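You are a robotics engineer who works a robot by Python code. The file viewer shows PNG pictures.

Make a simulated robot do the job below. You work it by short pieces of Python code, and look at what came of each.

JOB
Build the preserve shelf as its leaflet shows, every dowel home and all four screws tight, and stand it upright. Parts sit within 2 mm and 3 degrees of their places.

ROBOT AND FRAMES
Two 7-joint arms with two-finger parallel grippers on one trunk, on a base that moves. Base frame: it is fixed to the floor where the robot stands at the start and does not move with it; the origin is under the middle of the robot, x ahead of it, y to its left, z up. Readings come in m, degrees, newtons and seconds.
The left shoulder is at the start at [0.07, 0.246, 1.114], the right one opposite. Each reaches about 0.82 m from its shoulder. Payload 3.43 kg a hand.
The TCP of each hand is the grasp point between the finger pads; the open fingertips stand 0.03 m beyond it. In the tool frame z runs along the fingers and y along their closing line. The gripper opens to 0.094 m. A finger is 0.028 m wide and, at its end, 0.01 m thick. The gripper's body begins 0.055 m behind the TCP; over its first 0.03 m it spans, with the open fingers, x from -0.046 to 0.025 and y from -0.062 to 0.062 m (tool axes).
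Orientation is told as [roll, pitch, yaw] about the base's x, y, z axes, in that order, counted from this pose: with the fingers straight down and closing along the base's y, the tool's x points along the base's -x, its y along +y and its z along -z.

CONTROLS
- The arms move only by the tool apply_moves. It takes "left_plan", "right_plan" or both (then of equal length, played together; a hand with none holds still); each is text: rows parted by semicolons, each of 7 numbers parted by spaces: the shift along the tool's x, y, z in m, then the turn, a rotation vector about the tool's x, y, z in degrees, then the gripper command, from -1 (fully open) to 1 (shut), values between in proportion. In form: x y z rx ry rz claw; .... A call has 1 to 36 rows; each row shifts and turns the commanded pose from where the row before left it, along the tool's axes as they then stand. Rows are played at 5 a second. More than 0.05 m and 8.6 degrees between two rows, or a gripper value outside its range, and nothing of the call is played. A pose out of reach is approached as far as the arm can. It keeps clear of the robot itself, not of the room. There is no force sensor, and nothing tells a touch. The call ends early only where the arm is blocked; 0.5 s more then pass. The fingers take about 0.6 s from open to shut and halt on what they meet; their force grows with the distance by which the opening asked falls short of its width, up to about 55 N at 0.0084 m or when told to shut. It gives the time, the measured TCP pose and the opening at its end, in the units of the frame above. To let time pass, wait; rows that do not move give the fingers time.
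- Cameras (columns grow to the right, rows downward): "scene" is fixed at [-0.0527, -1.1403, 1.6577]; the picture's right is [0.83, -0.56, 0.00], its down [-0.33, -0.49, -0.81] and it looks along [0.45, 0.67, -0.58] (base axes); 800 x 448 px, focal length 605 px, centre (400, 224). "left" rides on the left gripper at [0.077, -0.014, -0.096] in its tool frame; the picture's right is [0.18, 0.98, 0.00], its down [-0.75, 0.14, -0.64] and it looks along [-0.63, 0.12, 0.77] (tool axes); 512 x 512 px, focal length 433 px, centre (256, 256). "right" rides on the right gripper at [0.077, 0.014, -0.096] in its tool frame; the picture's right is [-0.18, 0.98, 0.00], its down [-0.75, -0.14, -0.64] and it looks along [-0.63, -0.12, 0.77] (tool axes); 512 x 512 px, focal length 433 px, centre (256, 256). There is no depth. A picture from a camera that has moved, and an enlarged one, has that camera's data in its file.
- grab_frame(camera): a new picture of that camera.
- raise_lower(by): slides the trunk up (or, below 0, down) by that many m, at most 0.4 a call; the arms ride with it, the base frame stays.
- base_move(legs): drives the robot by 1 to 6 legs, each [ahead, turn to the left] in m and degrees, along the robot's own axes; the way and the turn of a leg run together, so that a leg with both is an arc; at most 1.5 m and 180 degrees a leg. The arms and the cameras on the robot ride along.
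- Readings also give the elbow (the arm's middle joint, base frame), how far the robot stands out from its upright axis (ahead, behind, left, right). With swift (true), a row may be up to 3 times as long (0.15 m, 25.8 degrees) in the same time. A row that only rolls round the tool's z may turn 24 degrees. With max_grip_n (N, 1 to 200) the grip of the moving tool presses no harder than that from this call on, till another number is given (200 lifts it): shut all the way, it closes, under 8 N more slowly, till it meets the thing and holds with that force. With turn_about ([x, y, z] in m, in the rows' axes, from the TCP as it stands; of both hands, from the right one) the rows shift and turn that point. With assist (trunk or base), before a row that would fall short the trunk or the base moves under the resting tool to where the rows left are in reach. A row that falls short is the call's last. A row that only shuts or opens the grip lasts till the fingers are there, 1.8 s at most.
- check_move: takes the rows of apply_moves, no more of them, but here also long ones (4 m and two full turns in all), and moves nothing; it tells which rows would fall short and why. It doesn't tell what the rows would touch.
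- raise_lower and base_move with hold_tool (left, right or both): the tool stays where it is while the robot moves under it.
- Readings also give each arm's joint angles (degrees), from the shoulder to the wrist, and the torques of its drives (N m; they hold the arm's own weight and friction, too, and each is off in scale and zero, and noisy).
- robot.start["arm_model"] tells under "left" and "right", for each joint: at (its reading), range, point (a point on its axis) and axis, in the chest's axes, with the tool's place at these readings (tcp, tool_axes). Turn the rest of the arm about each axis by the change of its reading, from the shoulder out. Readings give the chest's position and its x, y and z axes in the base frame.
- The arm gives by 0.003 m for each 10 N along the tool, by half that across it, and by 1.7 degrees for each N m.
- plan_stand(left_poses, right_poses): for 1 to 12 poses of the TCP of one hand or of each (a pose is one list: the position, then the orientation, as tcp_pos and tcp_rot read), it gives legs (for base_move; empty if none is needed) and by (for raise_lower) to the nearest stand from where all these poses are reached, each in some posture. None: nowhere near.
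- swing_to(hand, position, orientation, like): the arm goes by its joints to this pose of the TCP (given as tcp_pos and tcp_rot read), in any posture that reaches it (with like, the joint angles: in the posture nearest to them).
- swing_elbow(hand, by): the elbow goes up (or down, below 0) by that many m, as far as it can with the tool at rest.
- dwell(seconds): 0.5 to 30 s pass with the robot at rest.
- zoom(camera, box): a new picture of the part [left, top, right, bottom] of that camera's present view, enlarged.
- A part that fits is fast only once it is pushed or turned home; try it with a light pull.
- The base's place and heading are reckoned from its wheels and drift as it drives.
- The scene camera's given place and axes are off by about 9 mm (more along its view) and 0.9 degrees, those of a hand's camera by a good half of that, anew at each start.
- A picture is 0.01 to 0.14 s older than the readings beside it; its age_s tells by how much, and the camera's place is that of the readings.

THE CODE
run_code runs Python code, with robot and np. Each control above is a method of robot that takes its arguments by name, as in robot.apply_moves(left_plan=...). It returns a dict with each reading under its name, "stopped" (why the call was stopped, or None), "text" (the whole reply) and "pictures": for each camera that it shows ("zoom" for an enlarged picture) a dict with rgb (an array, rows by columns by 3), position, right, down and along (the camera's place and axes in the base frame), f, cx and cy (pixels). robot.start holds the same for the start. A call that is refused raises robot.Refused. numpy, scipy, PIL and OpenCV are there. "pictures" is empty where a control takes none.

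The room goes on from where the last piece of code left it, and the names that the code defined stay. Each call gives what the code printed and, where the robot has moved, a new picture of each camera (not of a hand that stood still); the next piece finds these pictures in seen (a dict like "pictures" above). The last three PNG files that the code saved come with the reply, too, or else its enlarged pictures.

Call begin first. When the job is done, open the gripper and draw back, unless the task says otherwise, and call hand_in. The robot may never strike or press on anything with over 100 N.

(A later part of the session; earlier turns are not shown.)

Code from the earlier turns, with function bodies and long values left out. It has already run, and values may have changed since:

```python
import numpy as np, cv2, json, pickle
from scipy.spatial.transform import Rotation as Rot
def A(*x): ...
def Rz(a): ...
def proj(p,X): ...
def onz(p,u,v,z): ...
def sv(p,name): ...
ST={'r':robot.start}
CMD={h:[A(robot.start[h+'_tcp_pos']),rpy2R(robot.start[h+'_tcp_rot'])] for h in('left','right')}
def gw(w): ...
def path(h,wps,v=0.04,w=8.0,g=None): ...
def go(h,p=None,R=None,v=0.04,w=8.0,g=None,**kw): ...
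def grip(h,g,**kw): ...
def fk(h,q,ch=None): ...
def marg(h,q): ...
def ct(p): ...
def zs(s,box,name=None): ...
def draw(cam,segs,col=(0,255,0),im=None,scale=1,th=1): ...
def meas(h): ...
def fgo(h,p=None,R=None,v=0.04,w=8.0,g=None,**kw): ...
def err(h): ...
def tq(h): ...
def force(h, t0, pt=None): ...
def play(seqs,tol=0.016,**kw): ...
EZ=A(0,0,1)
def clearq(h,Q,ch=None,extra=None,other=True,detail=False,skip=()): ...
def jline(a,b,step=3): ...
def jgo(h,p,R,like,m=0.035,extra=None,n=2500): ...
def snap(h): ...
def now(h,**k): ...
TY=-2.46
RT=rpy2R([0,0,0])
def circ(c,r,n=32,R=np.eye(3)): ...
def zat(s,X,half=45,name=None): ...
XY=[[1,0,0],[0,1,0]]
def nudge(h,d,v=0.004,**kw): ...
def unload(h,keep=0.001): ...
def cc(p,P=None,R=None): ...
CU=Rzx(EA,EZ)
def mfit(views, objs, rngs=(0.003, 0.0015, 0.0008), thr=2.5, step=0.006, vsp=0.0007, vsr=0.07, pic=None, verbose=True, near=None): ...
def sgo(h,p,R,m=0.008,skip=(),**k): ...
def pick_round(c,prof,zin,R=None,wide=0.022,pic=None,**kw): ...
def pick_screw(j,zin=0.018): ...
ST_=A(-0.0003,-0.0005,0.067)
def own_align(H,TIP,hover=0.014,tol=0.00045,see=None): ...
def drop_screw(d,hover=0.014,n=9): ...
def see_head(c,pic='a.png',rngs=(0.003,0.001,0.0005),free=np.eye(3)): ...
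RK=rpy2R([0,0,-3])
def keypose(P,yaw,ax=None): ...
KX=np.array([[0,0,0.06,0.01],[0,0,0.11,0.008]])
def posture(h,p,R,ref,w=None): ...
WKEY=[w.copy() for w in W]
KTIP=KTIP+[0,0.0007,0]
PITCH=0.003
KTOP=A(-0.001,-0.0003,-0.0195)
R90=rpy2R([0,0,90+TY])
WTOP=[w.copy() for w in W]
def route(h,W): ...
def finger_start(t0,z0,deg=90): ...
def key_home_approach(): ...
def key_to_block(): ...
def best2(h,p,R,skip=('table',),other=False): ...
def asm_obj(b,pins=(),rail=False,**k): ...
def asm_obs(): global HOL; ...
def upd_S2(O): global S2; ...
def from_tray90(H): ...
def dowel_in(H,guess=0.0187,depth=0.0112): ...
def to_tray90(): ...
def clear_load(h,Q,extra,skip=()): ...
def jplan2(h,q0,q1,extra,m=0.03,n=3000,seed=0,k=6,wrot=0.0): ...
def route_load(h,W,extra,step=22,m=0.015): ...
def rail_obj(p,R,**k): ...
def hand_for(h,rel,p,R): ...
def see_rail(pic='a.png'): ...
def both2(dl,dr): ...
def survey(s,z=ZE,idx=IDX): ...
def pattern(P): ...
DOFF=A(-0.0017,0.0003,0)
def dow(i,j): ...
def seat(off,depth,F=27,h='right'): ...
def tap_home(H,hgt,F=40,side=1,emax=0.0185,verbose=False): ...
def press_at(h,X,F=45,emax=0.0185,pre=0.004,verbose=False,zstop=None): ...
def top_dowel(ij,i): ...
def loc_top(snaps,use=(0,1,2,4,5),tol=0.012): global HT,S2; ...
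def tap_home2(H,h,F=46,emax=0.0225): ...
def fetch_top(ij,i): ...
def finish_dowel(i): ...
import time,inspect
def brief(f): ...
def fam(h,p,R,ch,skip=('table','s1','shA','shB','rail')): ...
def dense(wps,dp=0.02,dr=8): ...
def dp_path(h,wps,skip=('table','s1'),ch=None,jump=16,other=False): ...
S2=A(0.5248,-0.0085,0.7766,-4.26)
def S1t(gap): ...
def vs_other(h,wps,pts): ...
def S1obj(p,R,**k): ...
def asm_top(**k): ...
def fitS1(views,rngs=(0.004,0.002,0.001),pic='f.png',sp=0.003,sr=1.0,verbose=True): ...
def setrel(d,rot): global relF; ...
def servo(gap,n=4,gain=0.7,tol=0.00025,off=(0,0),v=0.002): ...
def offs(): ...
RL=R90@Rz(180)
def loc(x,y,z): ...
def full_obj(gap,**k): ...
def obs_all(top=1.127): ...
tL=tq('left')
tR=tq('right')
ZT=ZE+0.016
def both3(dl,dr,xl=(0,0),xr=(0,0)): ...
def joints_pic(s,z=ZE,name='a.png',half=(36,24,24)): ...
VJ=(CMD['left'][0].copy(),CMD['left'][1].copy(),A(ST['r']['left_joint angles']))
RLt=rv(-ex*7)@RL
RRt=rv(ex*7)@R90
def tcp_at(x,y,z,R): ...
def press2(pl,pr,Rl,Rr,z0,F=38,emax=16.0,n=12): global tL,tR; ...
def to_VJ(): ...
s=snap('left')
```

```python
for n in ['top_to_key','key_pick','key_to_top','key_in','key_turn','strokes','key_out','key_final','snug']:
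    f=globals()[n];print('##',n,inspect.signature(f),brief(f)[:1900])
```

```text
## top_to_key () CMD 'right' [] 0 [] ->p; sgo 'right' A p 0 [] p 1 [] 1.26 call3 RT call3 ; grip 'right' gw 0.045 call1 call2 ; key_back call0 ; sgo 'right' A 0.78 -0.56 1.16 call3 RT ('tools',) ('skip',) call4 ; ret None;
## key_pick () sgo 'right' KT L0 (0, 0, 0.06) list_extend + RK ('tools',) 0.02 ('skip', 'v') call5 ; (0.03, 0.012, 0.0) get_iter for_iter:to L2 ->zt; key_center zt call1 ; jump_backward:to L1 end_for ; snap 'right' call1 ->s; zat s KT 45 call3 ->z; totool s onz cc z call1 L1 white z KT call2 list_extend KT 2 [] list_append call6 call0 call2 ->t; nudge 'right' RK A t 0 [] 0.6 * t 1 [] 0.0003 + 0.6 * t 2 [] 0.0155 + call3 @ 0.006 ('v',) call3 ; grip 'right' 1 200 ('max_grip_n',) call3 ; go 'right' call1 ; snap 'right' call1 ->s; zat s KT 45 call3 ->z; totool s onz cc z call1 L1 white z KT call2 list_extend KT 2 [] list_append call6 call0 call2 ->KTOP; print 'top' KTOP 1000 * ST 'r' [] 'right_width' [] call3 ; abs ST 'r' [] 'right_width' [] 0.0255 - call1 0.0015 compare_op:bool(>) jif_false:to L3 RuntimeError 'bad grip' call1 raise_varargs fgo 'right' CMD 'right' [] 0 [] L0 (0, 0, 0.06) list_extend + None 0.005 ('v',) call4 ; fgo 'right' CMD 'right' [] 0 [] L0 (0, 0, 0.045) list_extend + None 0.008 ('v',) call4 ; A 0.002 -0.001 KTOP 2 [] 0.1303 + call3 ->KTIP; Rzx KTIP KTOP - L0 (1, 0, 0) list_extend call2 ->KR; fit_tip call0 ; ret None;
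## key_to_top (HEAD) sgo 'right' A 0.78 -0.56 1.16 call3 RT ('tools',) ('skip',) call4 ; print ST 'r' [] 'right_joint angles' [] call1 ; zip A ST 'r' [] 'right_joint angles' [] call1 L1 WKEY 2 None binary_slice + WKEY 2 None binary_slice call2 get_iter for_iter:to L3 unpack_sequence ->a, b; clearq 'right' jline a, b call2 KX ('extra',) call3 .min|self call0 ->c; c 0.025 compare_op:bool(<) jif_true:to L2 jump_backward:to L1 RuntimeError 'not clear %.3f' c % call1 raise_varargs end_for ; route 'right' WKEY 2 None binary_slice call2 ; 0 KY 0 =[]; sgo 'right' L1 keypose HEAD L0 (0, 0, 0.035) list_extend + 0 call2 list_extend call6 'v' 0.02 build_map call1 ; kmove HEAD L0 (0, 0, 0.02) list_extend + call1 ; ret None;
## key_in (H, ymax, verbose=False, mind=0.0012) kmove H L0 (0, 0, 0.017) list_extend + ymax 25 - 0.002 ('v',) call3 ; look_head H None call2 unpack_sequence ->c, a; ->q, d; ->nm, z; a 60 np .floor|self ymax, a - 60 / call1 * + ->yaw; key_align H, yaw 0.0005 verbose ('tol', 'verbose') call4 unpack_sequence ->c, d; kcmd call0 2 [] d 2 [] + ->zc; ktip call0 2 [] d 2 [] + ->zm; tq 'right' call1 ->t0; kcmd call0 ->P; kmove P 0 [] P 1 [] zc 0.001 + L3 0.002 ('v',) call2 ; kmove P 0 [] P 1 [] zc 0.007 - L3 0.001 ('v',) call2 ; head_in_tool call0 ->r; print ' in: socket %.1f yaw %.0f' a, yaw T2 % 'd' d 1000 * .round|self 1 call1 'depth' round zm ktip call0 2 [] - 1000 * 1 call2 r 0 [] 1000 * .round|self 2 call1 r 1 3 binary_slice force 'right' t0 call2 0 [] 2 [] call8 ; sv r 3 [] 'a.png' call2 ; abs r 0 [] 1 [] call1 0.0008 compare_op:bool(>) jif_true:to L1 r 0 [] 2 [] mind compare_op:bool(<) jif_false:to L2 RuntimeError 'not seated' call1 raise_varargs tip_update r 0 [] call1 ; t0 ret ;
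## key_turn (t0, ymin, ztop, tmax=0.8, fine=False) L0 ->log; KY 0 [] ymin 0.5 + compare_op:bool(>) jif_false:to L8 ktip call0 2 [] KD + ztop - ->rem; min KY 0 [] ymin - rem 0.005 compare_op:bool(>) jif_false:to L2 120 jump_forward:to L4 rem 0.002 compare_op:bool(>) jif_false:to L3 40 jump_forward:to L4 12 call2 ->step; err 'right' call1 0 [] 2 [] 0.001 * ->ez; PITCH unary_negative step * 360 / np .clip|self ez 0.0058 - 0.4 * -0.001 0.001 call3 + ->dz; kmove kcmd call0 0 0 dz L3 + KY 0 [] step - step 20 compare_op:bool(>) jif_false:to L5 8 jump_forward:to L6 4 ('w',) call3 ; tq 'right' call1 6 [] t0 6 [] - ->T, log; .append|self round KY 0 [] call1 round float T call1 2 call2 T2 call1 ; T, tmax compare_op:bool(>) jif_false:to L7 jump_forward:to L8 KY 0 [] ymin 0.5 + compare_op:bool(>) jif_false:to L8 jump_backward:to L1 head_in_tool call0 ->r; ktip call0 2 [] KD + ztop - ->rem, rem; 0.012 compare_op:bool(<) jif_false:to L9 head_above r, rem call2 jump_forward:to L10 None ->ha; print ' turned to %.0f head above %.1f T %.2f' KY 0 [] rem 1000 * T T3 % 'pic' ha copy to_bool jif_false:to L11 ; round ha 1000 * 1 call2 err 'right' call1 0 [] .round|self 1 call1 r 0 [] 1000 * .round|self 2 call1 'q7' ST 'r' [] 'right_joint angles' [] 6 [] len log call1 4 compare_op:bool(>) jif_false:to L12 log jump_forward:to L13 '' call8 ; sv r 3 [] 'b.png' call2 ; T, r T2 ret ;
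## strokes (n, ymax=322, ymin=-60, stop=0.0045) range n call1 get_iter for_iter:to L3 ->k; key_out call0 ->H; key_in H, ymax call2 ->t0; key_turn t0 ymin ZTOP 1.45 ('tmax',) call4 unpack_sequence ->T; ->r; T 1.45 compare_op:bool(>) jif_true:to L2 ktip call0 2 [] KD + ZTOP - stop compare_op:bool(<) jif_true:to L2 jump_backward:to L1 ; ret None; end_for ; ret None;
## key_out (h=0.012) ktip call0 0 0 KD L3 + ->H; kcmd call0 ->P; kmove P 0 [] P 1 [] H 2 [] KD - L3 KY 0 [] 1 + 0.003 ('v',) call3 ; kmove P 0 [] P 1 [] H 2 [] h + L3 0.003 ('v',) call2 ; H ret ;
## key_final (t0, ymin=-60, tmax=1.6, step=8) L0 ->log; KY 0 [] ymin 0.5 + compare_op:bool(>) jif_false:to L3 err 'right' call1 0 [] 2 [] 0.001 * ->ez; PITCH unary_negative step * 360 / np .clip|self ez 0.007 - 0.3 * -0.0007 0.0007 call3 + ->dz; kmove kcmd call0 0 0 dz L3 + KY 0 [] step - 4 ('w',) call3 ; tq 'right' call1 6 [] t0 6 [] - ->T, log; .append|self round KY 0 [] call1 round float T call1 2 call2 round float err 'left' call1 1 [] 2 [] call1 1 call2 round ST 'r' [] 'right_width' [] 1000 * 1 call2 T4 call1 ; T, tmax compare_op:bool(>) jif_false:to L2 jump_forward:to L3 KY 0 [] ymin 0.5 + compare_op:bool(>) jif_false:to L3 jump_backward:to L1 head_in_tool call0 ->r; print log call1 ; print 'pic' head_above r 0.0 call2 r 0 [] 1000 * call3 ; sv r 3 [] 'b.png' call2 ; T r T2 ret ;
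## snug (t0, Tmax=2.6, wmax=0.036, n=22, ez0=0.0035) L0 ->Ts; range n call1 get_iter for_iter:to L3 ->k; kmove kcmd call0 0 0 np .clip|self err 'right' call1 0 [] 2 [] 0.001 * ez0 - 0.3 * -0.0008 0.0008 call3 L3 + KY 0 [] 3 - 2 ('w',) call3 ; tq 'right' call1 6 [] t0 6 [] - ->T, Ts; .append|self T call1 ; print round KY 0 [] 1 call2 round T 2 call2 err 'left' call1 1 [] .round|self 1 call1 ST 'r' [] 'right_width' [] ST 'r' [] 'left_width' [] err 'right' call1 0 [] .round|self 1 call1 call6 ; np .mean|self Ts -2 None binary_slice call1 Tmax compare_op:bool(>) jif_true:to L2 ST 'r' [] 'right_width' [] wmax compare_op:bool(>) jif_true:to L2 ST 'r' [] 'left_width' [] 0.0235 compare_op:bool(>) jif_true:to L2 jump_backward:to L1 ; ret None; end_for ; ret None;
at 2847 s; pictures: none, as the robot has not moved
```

```python
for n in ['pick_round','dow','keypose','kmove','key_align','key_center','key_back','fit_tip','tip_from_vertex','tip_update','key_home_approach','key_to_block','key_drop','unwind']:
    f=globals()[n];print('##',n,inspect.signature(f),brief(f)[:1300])
print(ST_,KTIP,KTOP,PITCH,RK,KX)
```

```text
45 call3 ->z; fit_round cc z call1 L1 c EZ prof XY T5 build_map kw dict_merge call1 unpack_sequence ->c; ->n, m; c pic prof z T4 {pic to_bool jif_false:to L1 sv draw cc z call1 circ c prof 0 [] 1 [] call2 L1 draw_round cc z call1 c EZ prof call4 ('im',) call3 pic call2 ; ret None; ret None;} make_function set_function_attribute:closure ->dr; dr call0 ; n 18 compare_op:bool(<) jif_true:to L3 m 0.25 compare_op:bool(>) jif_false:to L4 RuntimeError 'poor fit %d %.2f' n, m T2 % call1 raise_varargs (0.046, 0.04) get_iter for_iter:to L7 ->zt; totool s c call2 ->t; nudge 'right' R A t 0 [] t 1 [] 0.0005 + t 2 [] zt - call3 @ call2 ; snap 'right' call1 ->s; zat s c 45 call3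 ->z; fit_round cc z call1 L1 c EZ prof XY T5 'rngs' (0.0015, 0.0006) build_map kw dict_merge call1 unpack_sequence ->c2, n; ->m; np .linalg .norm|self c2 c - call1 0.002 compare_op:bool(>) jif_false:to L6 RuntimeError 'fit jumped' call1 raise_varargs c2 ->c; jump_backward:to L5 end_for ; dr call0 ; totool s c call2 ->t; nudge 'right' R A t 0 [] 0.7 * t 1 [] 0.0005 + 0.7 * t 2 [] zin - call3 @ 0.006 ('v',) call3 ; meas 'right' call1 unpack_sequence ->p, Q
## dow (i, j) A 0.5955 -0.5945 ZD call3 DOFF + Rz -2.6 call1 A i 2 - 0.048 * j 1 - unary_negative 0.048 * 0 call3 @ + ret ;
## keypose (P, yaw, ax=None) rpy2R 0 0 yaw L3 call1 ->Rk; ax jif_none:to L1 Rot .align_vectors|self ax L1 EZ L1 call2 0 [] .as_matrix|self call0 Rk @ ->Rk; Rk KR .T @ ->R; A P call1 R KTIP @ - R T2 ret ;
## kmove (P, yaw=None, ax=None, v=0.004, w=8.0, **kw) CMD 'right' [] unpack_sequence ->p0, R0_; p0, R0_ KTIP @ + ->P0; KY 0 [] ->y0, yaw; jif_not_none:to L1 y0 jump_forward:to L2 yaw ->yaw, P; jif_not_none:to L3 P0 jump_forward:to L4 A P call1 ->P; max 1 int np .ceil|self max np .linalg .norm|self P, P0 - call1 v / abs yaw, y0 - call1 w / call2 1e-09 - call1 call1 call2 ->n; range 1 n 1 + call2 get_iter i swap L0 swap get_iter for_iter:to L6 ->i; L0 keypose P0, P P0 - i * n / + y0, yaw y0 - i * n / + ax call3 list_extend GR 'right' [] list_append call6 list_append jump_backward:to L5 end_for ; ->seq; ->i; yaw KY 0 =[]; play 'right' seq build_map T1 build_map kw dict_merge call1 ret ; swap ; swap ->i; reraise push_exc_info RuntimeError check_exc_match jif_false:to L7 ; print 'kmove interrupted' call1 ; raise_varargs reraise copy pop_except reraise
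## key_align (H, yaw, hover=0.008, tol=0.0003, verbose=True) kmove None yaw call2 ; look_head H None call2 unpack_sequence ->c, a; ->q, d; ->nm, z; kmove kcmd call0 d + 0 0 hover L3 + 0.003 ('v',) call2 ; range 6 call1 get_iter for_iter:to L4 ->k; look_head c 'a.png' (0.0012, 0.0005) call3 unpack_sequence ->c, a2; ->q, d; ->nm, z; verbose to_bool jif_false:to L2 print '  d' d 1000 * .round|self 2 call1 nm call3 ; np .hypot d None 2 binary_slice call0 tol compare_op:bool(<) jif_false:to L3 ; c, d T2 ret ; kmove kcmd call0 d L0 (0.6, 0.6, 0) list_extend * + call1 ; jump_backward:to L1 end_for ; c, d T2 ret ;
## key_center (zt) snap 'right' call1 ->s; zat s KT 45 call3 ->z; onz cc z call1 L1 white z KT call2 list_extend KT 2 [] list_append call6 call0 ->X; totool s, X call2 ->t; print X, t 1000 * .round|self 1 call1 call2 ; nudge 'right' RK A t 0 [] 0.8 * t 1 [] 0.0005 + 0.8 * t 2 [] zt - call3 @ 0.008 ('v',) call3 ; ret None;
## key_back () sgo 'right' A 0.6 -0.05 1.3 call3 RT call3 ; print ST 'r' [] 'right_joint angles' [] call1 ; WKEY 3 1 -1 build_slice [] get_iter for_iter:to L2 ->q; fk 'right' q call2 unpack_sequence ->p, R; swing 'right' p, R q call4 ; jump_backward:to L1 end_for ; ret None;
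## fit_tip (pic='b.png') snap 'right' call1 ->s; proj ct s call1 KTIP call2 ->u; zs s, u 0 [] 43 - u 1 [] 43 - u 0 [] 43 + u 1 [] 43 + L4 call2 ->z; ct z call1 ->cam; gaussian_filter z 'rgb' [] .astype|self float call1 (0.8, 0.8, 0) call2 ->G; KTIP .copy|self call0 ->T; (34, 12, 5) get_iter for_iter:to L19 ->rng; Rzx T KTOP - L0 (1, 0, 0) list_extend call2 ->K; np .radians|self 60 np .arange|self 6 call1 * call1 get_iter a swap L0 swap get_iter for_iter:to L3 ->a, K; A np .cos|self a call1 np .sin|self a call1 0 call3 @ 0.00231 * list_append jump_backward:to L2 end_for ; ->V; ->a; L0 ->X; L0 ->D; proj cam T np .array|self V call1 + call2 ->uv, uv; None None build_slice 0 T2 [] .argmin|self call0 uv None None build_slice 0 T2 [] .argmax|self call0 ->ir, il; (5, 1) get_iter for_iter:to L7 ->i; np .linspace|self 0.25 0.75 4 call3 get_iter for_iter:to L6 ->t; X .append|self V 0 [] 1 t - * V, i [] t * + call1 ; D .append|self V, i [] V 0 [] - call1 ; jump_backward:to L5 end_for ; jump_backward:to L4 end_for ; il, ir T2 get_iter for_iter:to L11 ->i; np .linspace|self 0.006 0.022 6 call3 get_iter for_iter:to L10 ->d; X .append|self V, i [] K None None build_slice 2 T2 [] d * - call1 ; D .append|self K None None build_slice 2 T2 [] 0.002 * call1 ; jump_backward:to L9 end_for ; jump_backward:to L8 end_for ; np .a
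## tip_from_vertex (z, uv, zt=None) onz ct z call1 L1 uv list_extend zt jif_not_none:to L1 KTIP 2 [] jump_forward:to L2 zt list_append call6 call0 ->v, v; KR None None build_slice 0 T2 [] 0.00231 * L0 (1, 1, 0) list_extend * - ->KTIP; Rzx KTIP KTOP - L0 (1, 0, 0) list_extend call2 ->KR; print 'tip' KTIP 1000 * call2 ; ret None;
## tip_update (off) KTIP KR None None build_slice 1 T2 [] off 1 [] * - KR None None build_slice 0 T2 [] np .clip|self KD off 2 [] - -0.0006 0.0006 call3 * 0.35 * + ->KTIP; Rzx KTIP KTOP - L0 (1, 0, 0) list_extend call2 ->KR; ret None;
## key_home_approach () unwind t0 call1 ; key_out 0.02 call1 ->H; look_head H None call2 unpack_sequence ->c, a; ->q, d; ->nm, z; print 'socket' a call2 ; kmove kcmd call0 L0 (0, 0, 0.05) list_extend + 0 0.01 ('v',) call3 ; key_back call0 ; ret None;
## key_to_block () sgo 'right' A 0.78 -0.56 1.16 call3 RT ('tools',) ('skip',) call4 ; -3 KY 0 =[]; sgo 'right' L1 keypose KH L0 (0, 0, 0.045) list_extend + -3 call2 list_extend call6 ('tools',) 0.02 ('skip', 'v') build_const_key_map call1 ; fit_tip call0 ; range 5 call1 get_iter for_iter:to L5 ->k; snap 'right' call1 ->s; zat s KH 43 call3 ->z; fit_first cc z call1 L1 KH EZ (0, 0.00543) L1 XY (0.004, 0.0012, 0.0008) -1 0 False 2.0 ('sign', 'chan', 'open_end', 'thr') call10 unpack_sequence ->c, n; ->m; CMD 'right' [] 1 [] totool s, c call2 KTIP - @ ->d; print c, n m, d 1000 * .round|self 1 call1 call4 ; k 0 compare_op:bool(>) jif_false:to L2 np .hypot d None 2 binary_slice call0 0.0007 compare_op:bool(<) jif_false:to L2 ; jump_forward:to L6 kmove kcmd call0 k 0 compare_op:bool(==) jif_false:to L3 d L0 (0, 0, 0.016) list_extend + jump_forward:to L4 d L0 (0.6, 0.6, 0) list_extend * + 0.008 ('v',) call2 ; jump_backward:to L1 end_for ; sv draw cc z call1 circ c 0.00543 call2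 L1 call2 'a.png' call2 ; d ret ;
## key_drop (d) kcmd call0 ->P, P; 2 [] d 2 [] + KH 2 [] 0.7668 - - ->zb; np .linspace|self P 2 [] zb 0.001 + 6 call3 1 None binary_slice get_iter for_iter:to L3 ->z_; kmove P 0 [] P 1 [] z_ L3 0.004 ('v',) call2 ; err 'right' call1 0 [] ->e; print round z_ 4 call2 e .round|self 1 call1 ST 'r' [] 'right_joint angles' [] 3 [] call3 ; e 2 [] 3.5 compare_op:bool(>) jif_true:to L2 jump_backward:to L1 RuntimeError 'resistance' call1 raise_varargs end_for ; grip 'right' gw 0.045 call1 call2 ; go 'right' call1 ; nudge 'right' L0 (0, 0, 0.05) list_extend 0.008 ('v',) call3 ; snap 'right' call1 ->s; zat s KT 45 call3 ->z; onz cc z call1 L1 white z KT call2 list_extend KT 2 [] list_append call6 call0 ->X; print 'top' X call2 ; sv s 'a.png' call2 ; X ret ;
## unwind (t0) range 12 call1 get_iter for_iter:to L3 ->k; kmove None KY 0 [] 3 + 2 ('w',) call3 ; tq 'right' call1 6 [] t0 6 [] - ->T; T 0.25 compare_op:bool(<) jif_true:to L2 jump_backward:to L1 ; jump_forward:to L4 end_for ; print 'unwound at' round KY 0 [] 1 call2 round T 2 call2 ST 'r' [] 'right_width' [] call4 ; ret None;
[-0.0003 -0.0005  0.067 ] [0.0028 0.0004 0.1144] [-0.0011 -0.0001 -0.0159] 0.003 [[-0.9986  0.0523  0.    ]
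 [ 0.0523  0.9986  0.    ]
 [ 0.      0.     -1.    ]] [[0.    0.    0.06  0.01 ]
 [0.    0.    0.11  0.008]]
at 2847 s; pictures: none, as the robot has not moved
```

```python
sgo('right',loc(0.0,-0.03,1.24),R90)
sl=snap('left');sr_=snap('right')
O=mfit([[sl],[sr_]],[full_obj(0.0003,sp=[0.005,0.005,0.001],sr=[0.1,0.1,1.0])],rngs=(0.006,0.003,0.001),pic='f.png')
upd_S2(O[0]);obs_all(1.122);print(O[0][0])
ZTOP=ZT+0.0003
HSA=loc(0,0.122,ZTOP);HSB=loc(0,-0.018,ZTOP)
def CUa(): return Rz(S2[3]-TY)@CU
for y in (0.122,-0.018):
    for x in (-0.115,-0.022):
        print('left',x,y);fam('left',loc(x,y,0.92),CUa(),None)
for H in (HSA,HSB):
    for dz in (0.045,0):
        p,R=keypose(H+EZ*dz,0);q=posture('right',p,R,WKEY[4]);print(q.round(),marg('right',q).min().round(),clearq('right',q,other=False))
```

```text
fit: [(0, 0, 0, 364, 56), (1, 0, 0, 62, 98)]
  obj 0 d [ 0.24 -1.51 -0.08  0.07 -0.15 -0.21] sd [0.64 0.73 0.46 0.06 0.07 0.07]
S2 [ 0.5293 -0.0086  0.7766 -4.5349]
[ 0.5293 -0.0086  0.7765]
left -0.115 0.122
    s-w- [ -9.  56. 121. 122.  98. -53. -45.] marg 22.0 cl 0.11
    s-w+ [  -9.   56.  121.  122. -109.   53.  108.] marg 22.0 cl 0.11
    s+w- [154. 133. -40. 122.  83. -38. -45.] marg 14.0 cl 0.11
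    s+w+ [ 154.  133.  -40.  122. -117.   38.  115.] marg 14.0 cl 0.11
left -0.022 0.122
    s-w- [  8.  46. 116. 113. 110. -47. -53.] marg 31.0 cl 0.131
    s-w+ [  8.  46. 116. 113. -95.  47. 103.] marg 31.0 cl 0.131
left -0.115 -0.018
    s-w- [ 36.  32.  64. 117. 139. -99. -44.] marg 25.0 cl 0.045
    s-w+ [  65.    9.   35.  117. -100.  141.   67.] marg 23.0 cl 0.045
left -0.022 -0.018
    s-w- [  3.  25. 110. 108. 110. -53. -69.] marg 36.0 cl 0.089
    s-w+ [  3.  25. 110. 108. -98.  53.  83.] marg 36.0 cl 0.089
[ 140.   -4.   62.   69.   -2. -105.  112.] 19.0 [0.0841]
[138.  -3.  61.  75.  -8. -97. 110.] 20.0 [0.0783]
[ 150.   23.   61.  102.   -8. -100.  113.] 20.0 [0.1233]
[147.  24.  60. 108. -15. -93. 113.] 23.0 [0.0783]
at 2848 s; pictures: scene, right, f.png
```

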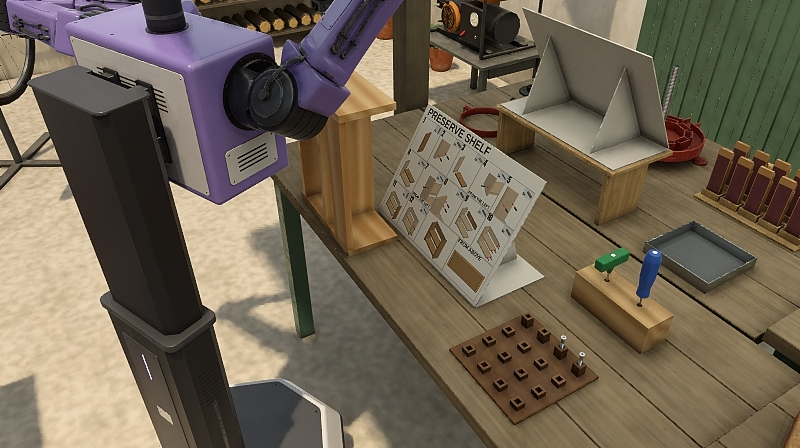

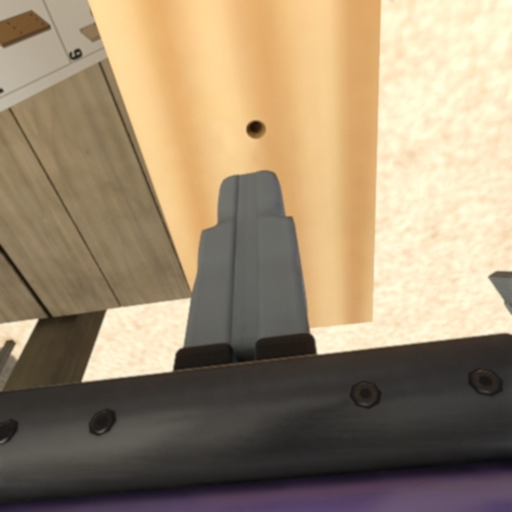

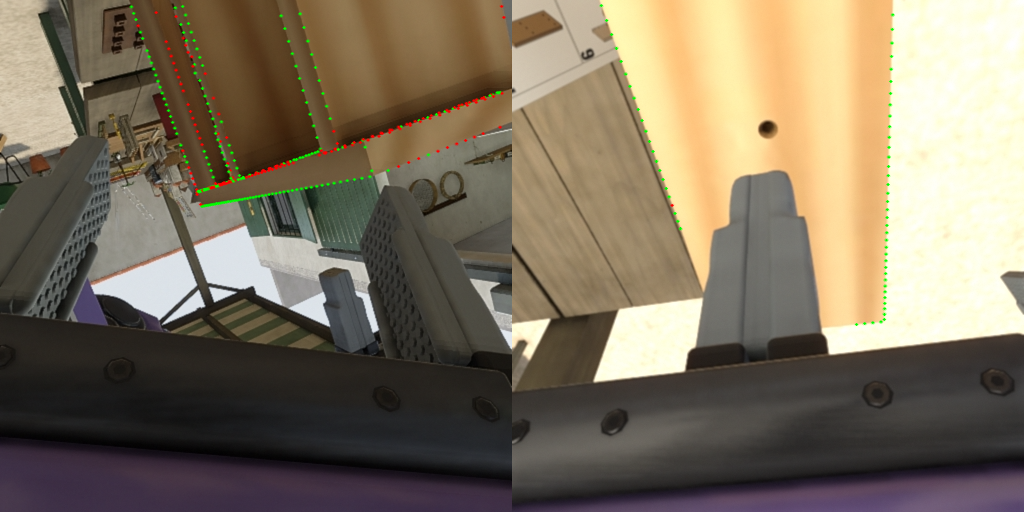

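```python
print(ST['r']['left_joint angles'])
sgo('left',CMD['left'][0]+A(-0.02,0.10,-0.03),CMD['left'][1])
pP=loc(-0.125,0.16,0.91)
qP=posture('left',pP,CUa(),[15,58,95,120,110,-65,-40]);print(qP.round())
jgo('left',pP,CUa(),qP,m=0.045)
sgo('left',loc(-0.125,0.122,0.92),CUa())
s=snap('left');print(ST['r']['left_joint angles'],now('left'))
```

```text
[66.3, 100.0, 103.0, 136.3, -18.6, -53.0, -94.5]
[ 12.  65.  98. 120. 106. -65. -33.]
goal [ 12.  65.  98. 120. 106. -65. -33.] 0.0001 {'leaflet': 0.209, 'table': 0.114, 'tray': 0.608, 'tools': 0.712, 'post': 0.52, 'riser': 0.581, 'bench': 1.037, 'shA': 0.024, 'shB': 0.109, 'rail': 0.168, 's1': 0.151, 'chest': 0.138, 'col': 0.232, 'other': 0.316}
plan clear 0.024 want 0.02 tcp box [0.38 0.16 0.91] [0.42 0.29 1.09]
left q [13.9, 65.6, 96.3, 120.7, 106.6, -65.7, -32.6]
[12.8, 61.3, 95.5, 123.1, 109.6, -67.1, -40.1] {'leaflet': 0.216, 'table': 0.126, 'tray': 0.573, 'tools': 0.679, 'post': 0.536, 'riser': 0.582, 'bench': 0.999, 'shA': 0.04, 'shB': 0.073, 'rail': 0.13, 's1': 0.146, 'chest': 0.104, 'col': 0.2, 'other': 0.29}
at 2857 s; pictures: scene, left
```

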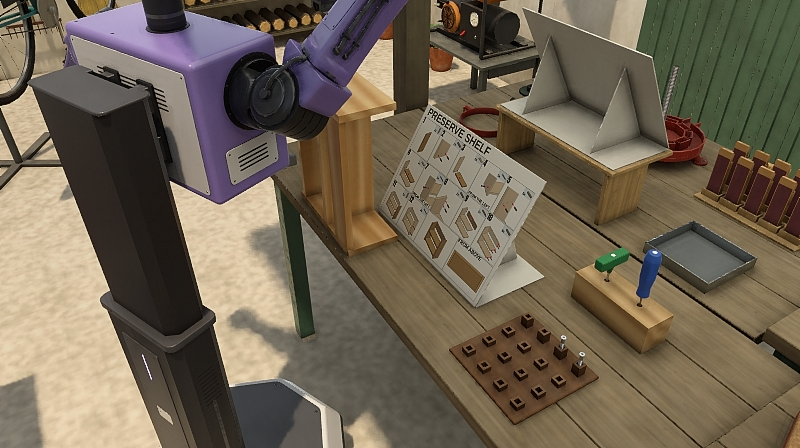

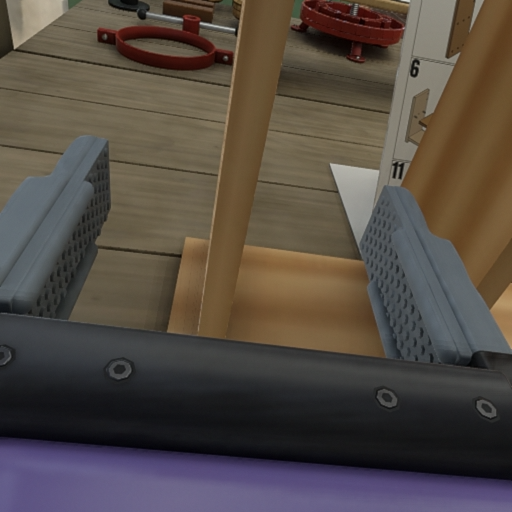

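```python
def hold_shelf(y,z=0.92,xg=-0.021):
    s=snap('left')
    O=mfit([[s]],[full_obj(0.0003,sp=[0.002,0.003,0.0005],sr=[0.05,0.05,0.4])],rngs=(0.004,0.002,0.001),pic='f.png',vsp=0.0001,vsr=0.02)
    pa,Ra=O[0];yaw=Rot.from_matrix(Ra).as_euler('xyz',degrees=True)[2]
    P=pa+Ra@A(xg,y,0);P[2]=z;R=Rz(yaw-TY)@CU
    print(P,yaw)
    grip('left',gw(0.05))
    go('left',P-R[:,2]*0.085,R,v=0.01)
    go('left',P,R,v=0.015)
    for k in range(2):
        e=err('left')[0]/1000;e=meas('left')[0]-P
        if abs(e@R[:,1])<0.0004: break
        nudge('left',-0.7*(e@R[:,1])*R[:,1])
    t0=tq('left')
    grip('left',gw(0.028),max_grip_n=200);grip('left',gw(0.021));grip('left',1)
    print(ST['r']['left_width'],force('left',t0),err('left'))
hold_shelf(0.122)
```

```text
fit: [(0, 0, 0, 127, 77)]
  obj 0 d [-1.45  1.02 -1.07 -0.05  0.03 -0.61] sd [0.36 0.14 0.32 0.04 0.05 0.04]
[0.5179 0.1159 0.92  ] -5.146860335892836
0.0203 (array([1.3, 2.5, 0.6]), array([0.03, 0.11, 0.12])) (array([-0.6304,  0.6987,  0.8539]), array([ 0.0426, -0.1049,  0.0859]))
at 2863 s; pictures: scene, left, f.png
```

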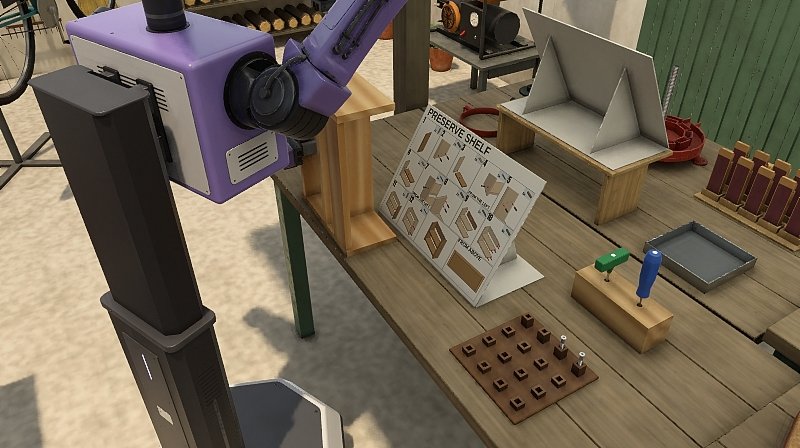

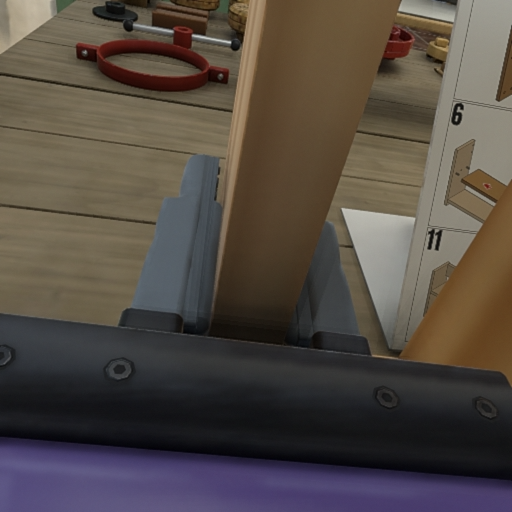

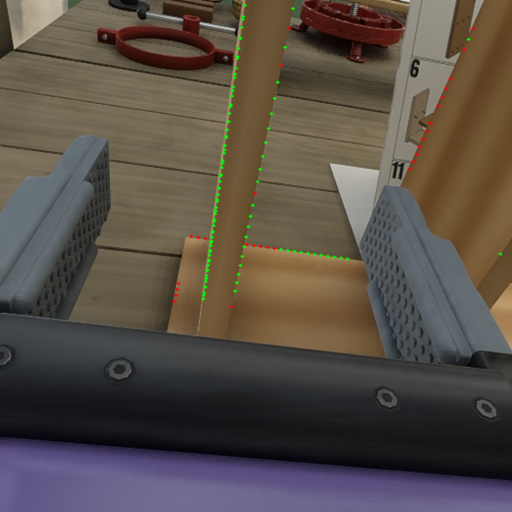

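```python
SX=np.array([[0,0,0.045,0.007],[0,0,0.065,0.006]])
for q in WTOP: print(fk('right',q)[0].round(3))
q0=posture('right',A(0.58,-0.19,1.235),R90,WTOP[0]);print(q0.round())
p1,R1=fk('right',WTOP[1]);q1=posture('right',p1+A(0,0,0.02),R1,WTOP[1]);print(q1.round())
WT2=[q0,q1]+WTOP[2:]
for a,b in zip(WT2[:-1],WT2[1:]):
    d=clearq('right',jline(a,b),extra=SX,detail=True);k=min(d,key=d.get);print(k,d[k],d['s1'])
print(brief(route)[:900])
print(brief(pick_round)[:900])
print(ST['r']['right_joint angles'])
```

```text
[ 0.581 -0.162  1.188]
[ 0.581 -0.226  1.134]
[ 0.576 -0.333  1.064]
[ 0.576 -0.412  1.012]
[ 0.575 -0.508  0.966]
[ 0.576 -0.553  0.95 ]
[ 153.   57.   52.  120.  -20. -111.   21.]
[ 156.   48.   30.  121.  -21. -101.   10.]
s1 0.037 0.037
s1 0.047 0.047
leaflet 0.072 0.094
leaflet 0.068 0.174
tray 0.059 0.277
W get_iter for_iter:to L3 ->q; fk h, q call2 unpack_sequence ->p, R; swing h, p R, q True call5 ; np .abs|self A ST 'r' [] h '_joint angles' + [] call1 q - call1 .max|self call0 20 compare_op:bool(>) jif_true:to L2 jump_backward:to L1 print 'posture differs' q .round|self call0 ST 'r' [] h '_joint angles' + [] call3 ; jump_backward:to L1 end_for ; print h 'q' ST 'r' [] h '_joint angles' + [] call3 ; ret None;
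R jif_not_none:to L1 RT jump_forward:to L2 R ->R; fgo 'right' c L0 (0, 0, 0.056) list_extend + R gw wide call1 0.025 ('g', 'v') call5 ; snap 'right' call1 ->s; zat s c 45 call3 ->z; fit_round cc z call1 L1 c EZ prof XY T5 build_map kw dict_merge call1 unpack_sequence ->c; ->n, m; c pic prof z T4 {pic to_bool jif_false:to L1 sv draw cc z call1 circ c prof 0 [] 1 [] call2 L1 draw_round cc z call1 c EZ prof call4 ('im',) call3 pic call2 ; ret None; ret None;} make_function set_function_attribute:closure ->dr; dr call0 ; n 18 compare_op:bool(<) jif_true:to L3 m 0.25 compare_op:bool(>) jif_false:to L4 RuntimeError 'poor fit %d %.2f' n, m T2 % call1 raise_varargs (0.046, 0.04) get_iter for_iter:to L7 ->zt; totool s c call2 ->t; nudge 'right' R A t 0 [] t 1 [] 0.0005 + t 2 [] zt - call3 @ call2 ; snap 'right' call1 ->s; zat s c 45 call3 ->z; fit_round cc z call1 L1 c EZ prof XY T5 'rngs' (0.001
[144.8, 27.8, 62.4, 109.1, -15.4, -95.8, 27.5]
at 2863 s; pictures: none, as the robot has not moved
```

```python
sgo('right',A(0.58,-0.19,1.235),R90)
route('right',WT2[1:])
c=dow(3,2)+[0,0,0.02];print(c,DOFF)
sgo('right',A(0.57,-0.56,0.95),RT)
fgo('right',c+[0,0,0.075],RT,g=gw(0.024),v=0.025)
s=snap('right');z=zat(s,c,70)
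sv(draw(cc(z),[circ(c,0.005),circ(dow(3,3)+[0,0,0.02],0.005)]),'a.png')
```

```text
right q [155.2, 38.0, -50.2, 114.4, 0.4, -24.9, -27.4]
[ 0.6396 -0.6443  0.816 ] [-0.0017  0.0003  0.    ]
at 2873 s; pictures: scene, right, left, a.png
```

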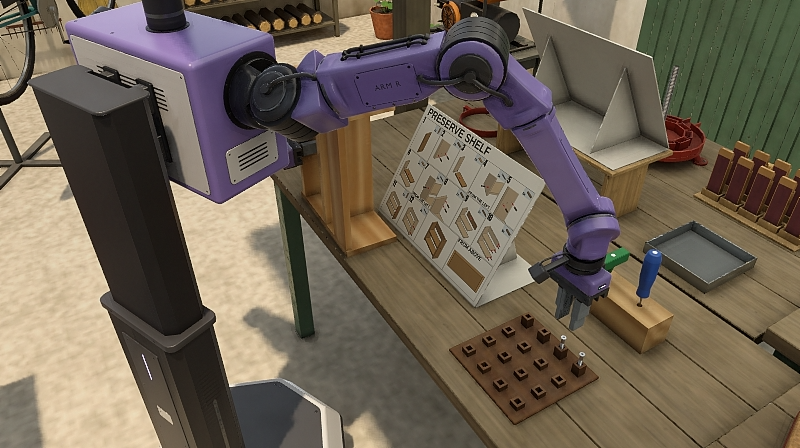

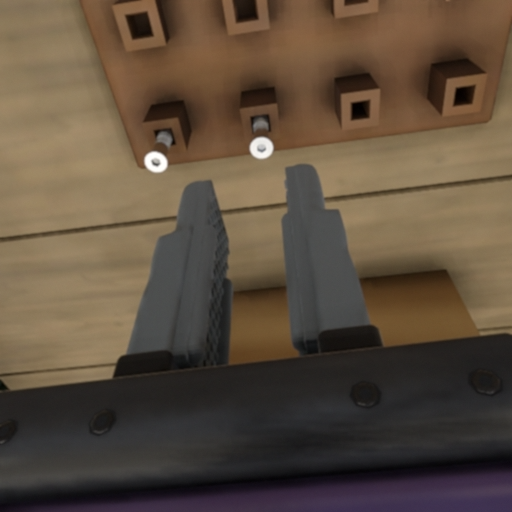

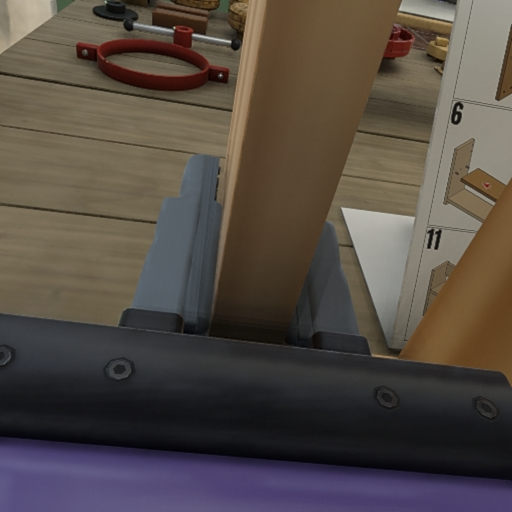

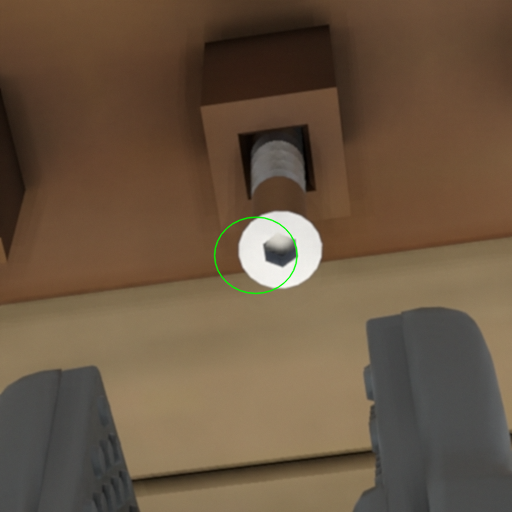

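```python
X=onz(cc(z),280.5,249.5,c[2]);dd=X-c;print(dd)
DOFF=DOFF+dd*[1,1,0]
pick_screw(2)
print(ST['r']['right_width'])
sgo('right',A(0.57,-0.56,0.95),RT)
s=snap('right');zz=zs(s,[190,60,330,200],'a.png')
```

```text
[-0.0003  0.0031  0.    ]
picked at [ 0.6397 -0.6413  0.816 ] t [-0.2 -0.7 40.4] [-1.2 -0.2 17.5] w 0.0083
0.0083
at 2882 s; pictures: scene, right, left, pick.png, a.png
```

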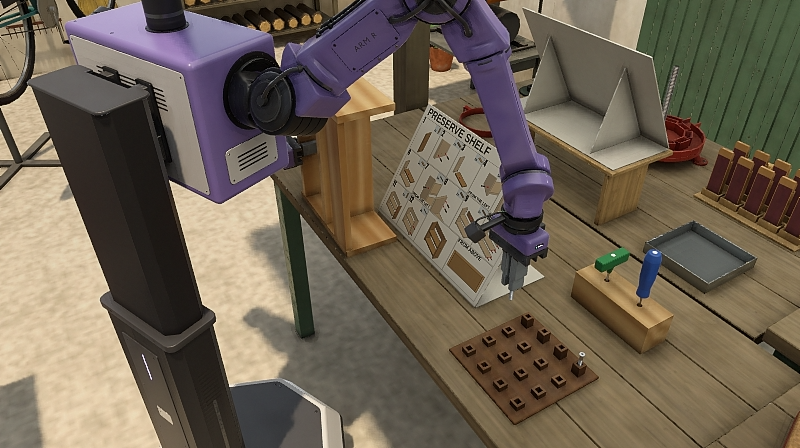

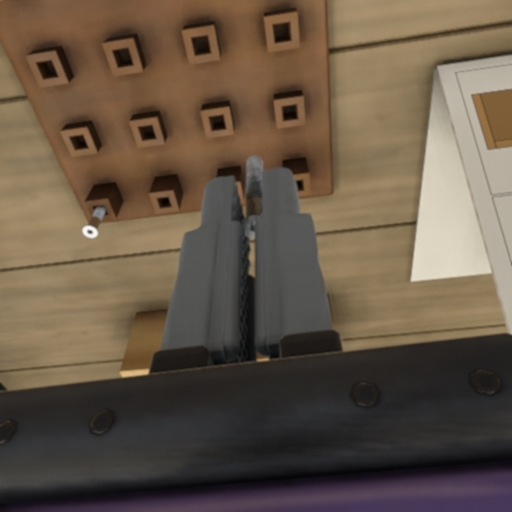

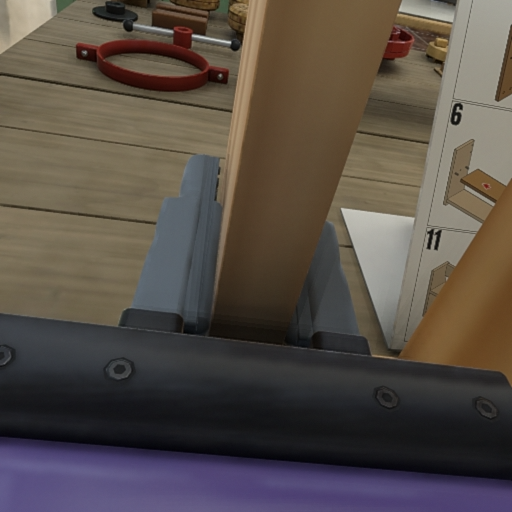

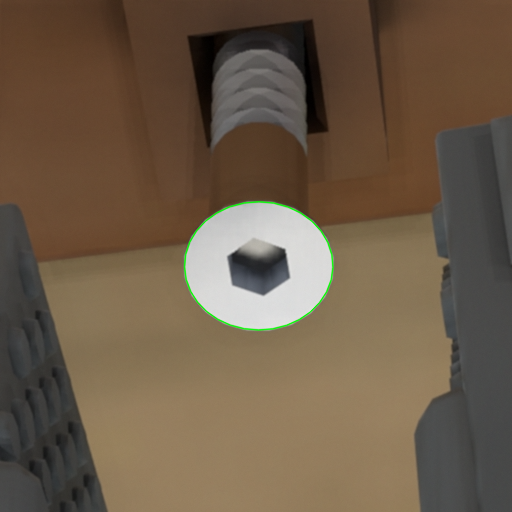

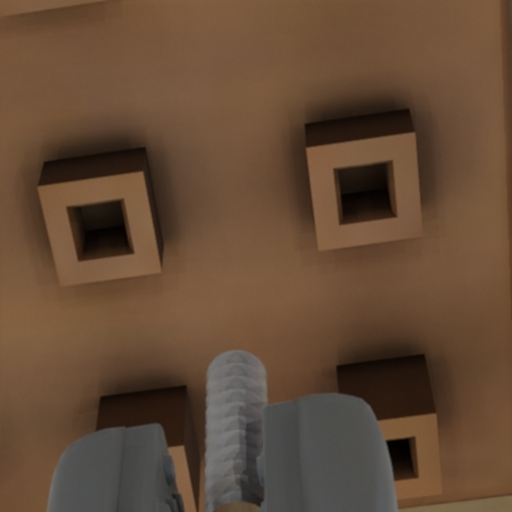

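```python
s=snap('right');u=proj(ct(s),ST_);zz=zs(s,[u[0]-30,u[1]-25,u[0]+30,u[1]+35])
cam=ct(zz)
def tcirc(c,r): return np.array([c+A(np.cos(a),np.sin(a),0)*r for a in np.linspace(0,6.283,60)])
sv(draw(cam,[tcirc(ST_,0.0028),tcirc(ST_-[0,0,0.003],0.0035)]),'a.png')
route('right',WT2[::-1][1:])
sgo('right',A(0.56,-0.05,1.235),R90)
sgo('right',HSA+[0,0,0.067+0.03],R90)
print(ST['r']['right_joint angles'],now('right'))
s=snap('right');z=zat(s,HSA,50);sv(draw(cc(z),[circ(HSA,0.00543)]),'b.png')
```

```text
right q [151.4, 57.3, 53.0, 119.8, -19.4, -111.5, 21.9]
[131.1, 0.0, 65.9, 76.7, -14.4, -97.8, 27.0] {'leaflet': 0.265, 'table': 0.406, 'tray': 0.524, 'tools': 0.556, 'post': 0.415, 'riser': 0.42, 'bench': 0.703, 'shA': 0.079, 'shB': 0.145, 'rail': 0.202, 's1': 0.062, 'chest': 0.094, 'col': 0.137, 'other': 0.171}
at 2892 s; pictures: scene, right, a.png, b.png
```

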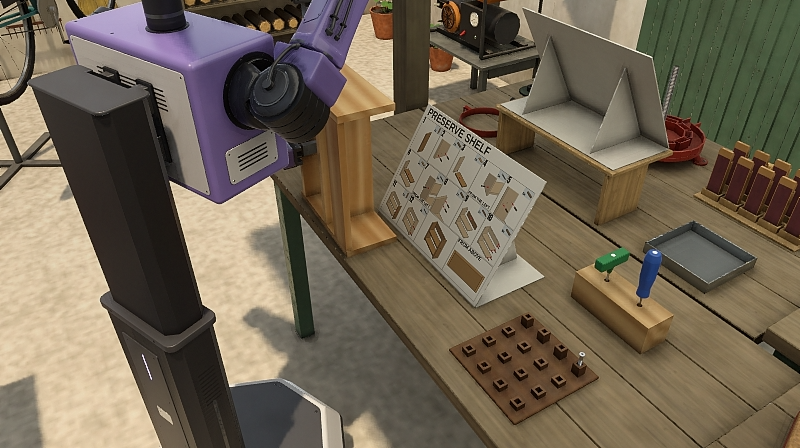

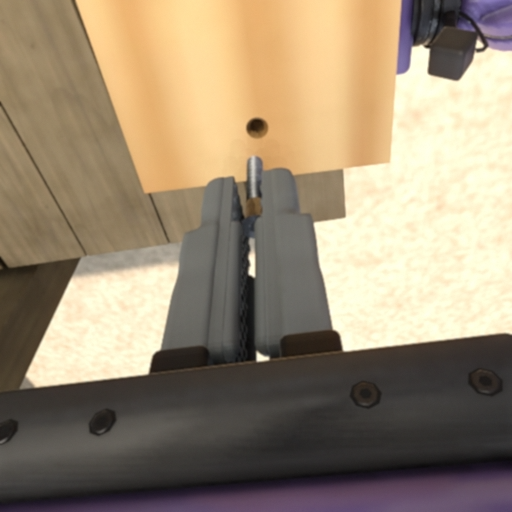

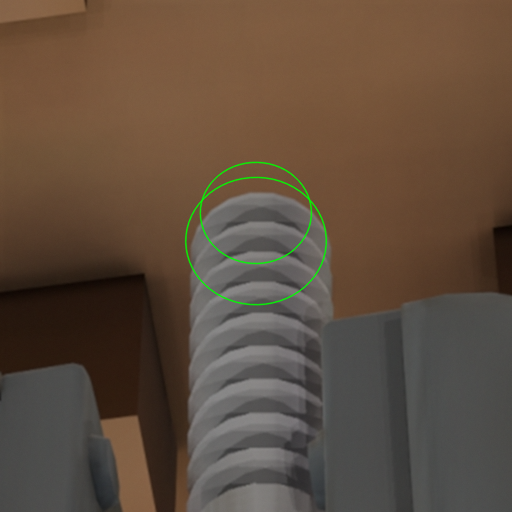

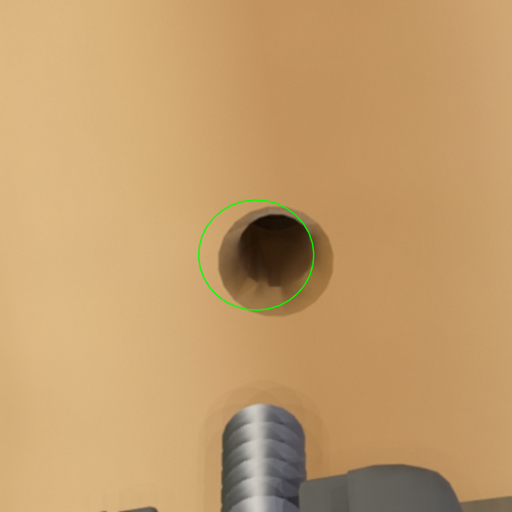

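```python
ST_=A(-0.0011,-0.00025,0.067)
HSA=onz(cc(z),276,261,ZTOP)
HS,d=own_align(HSA,ST_)
z0,t0=drop_screw(d)
```

```text
[0.5373 0.1141 1.1209] [ -1.36  -0.63 -16.47]
  [0.5373 0.1138 1.1209] [-0.67 -0.56 -0.28]
  [0.5366 0.1143 1.1209] [-0.39  0.02 -0.49]
depth -2.3 [-0.4  0.2  1.3] [ 0.1 -1.9  0.3]
depth 1.6 [-0.9 -0.   0.4] [ 1.1  1.4 -1.1]
depth 3.8 [-0.3  0.6  1.2] [-1.3 -4.1  0.2]
depth 7.3 [-0.1  0.6  0.7] [1.  2.1 0.2]
depth 10.1 [-1.1  0.9  0.9] [-0.  -1.  -1.1]
depth 13.3 [-0.4  1.   0.7] [-0.6 -4.1 -1.2]
depth 16.0 [-0.5  1.7  1. ] [-0.9 -3.1 -0.2]
depth 18.1 [-0.4  0.8  1.9] [-0.5 -2.2  1.2]
depth 18.6 [-0.4  0.5  4.4] [-0.5  0.5  8.3]
at 2902 s; pictures: scene, right, left, al.png
```

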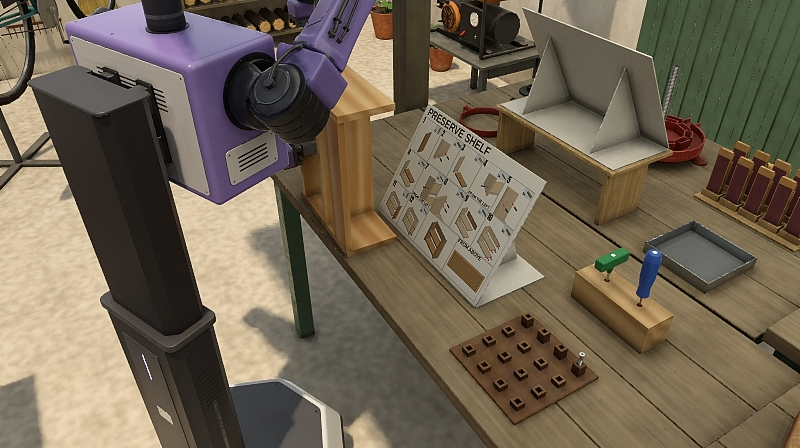

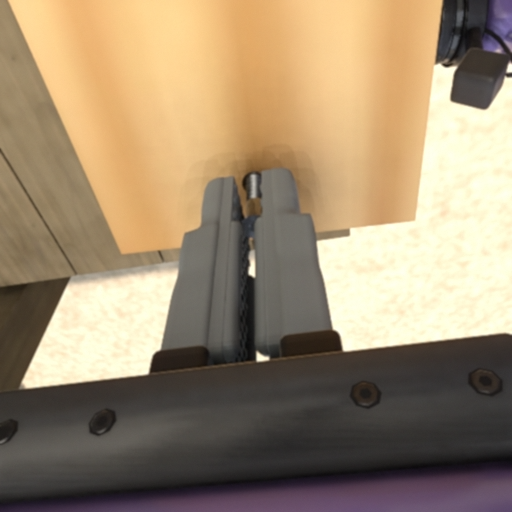

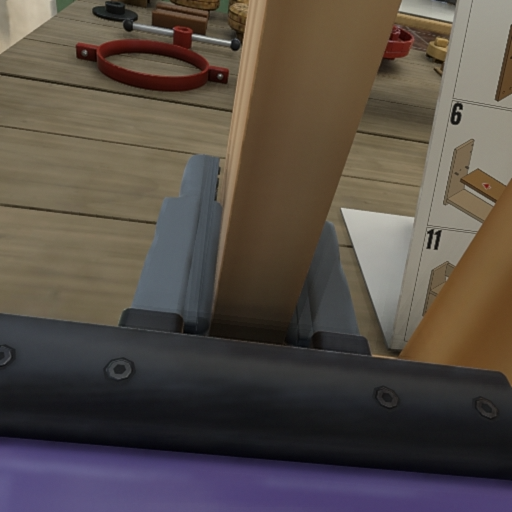

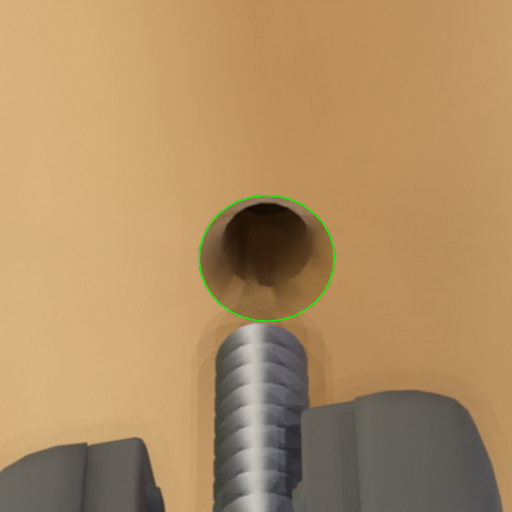

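```python
finger_start(t0,z0)
unload('right');grip('right',gw(0.03))
nudge('right',[0,0,0.04],v=0.008)
c,n,m,z=see_head(HS+[0,0,0.030],free=XY);print(c,n,m,(c-HS)*1000)
HEADA=c.copy();HSA=HS.copy()
```

```text
depth 19.1 [0.3 0.2 4.3] 0.18 0.0083
depth 19.9 [-0.7  1.   3.9] 0.18 0.0084
depth 20.2 [0.2 0.9 4. ] 0.2 0.008
[0.5372 0.1157 1.1509] 48 0.01 [ 0.628   1.3822 30.    ]
at 2910 s; pictures: scene, right, left, a.png
```

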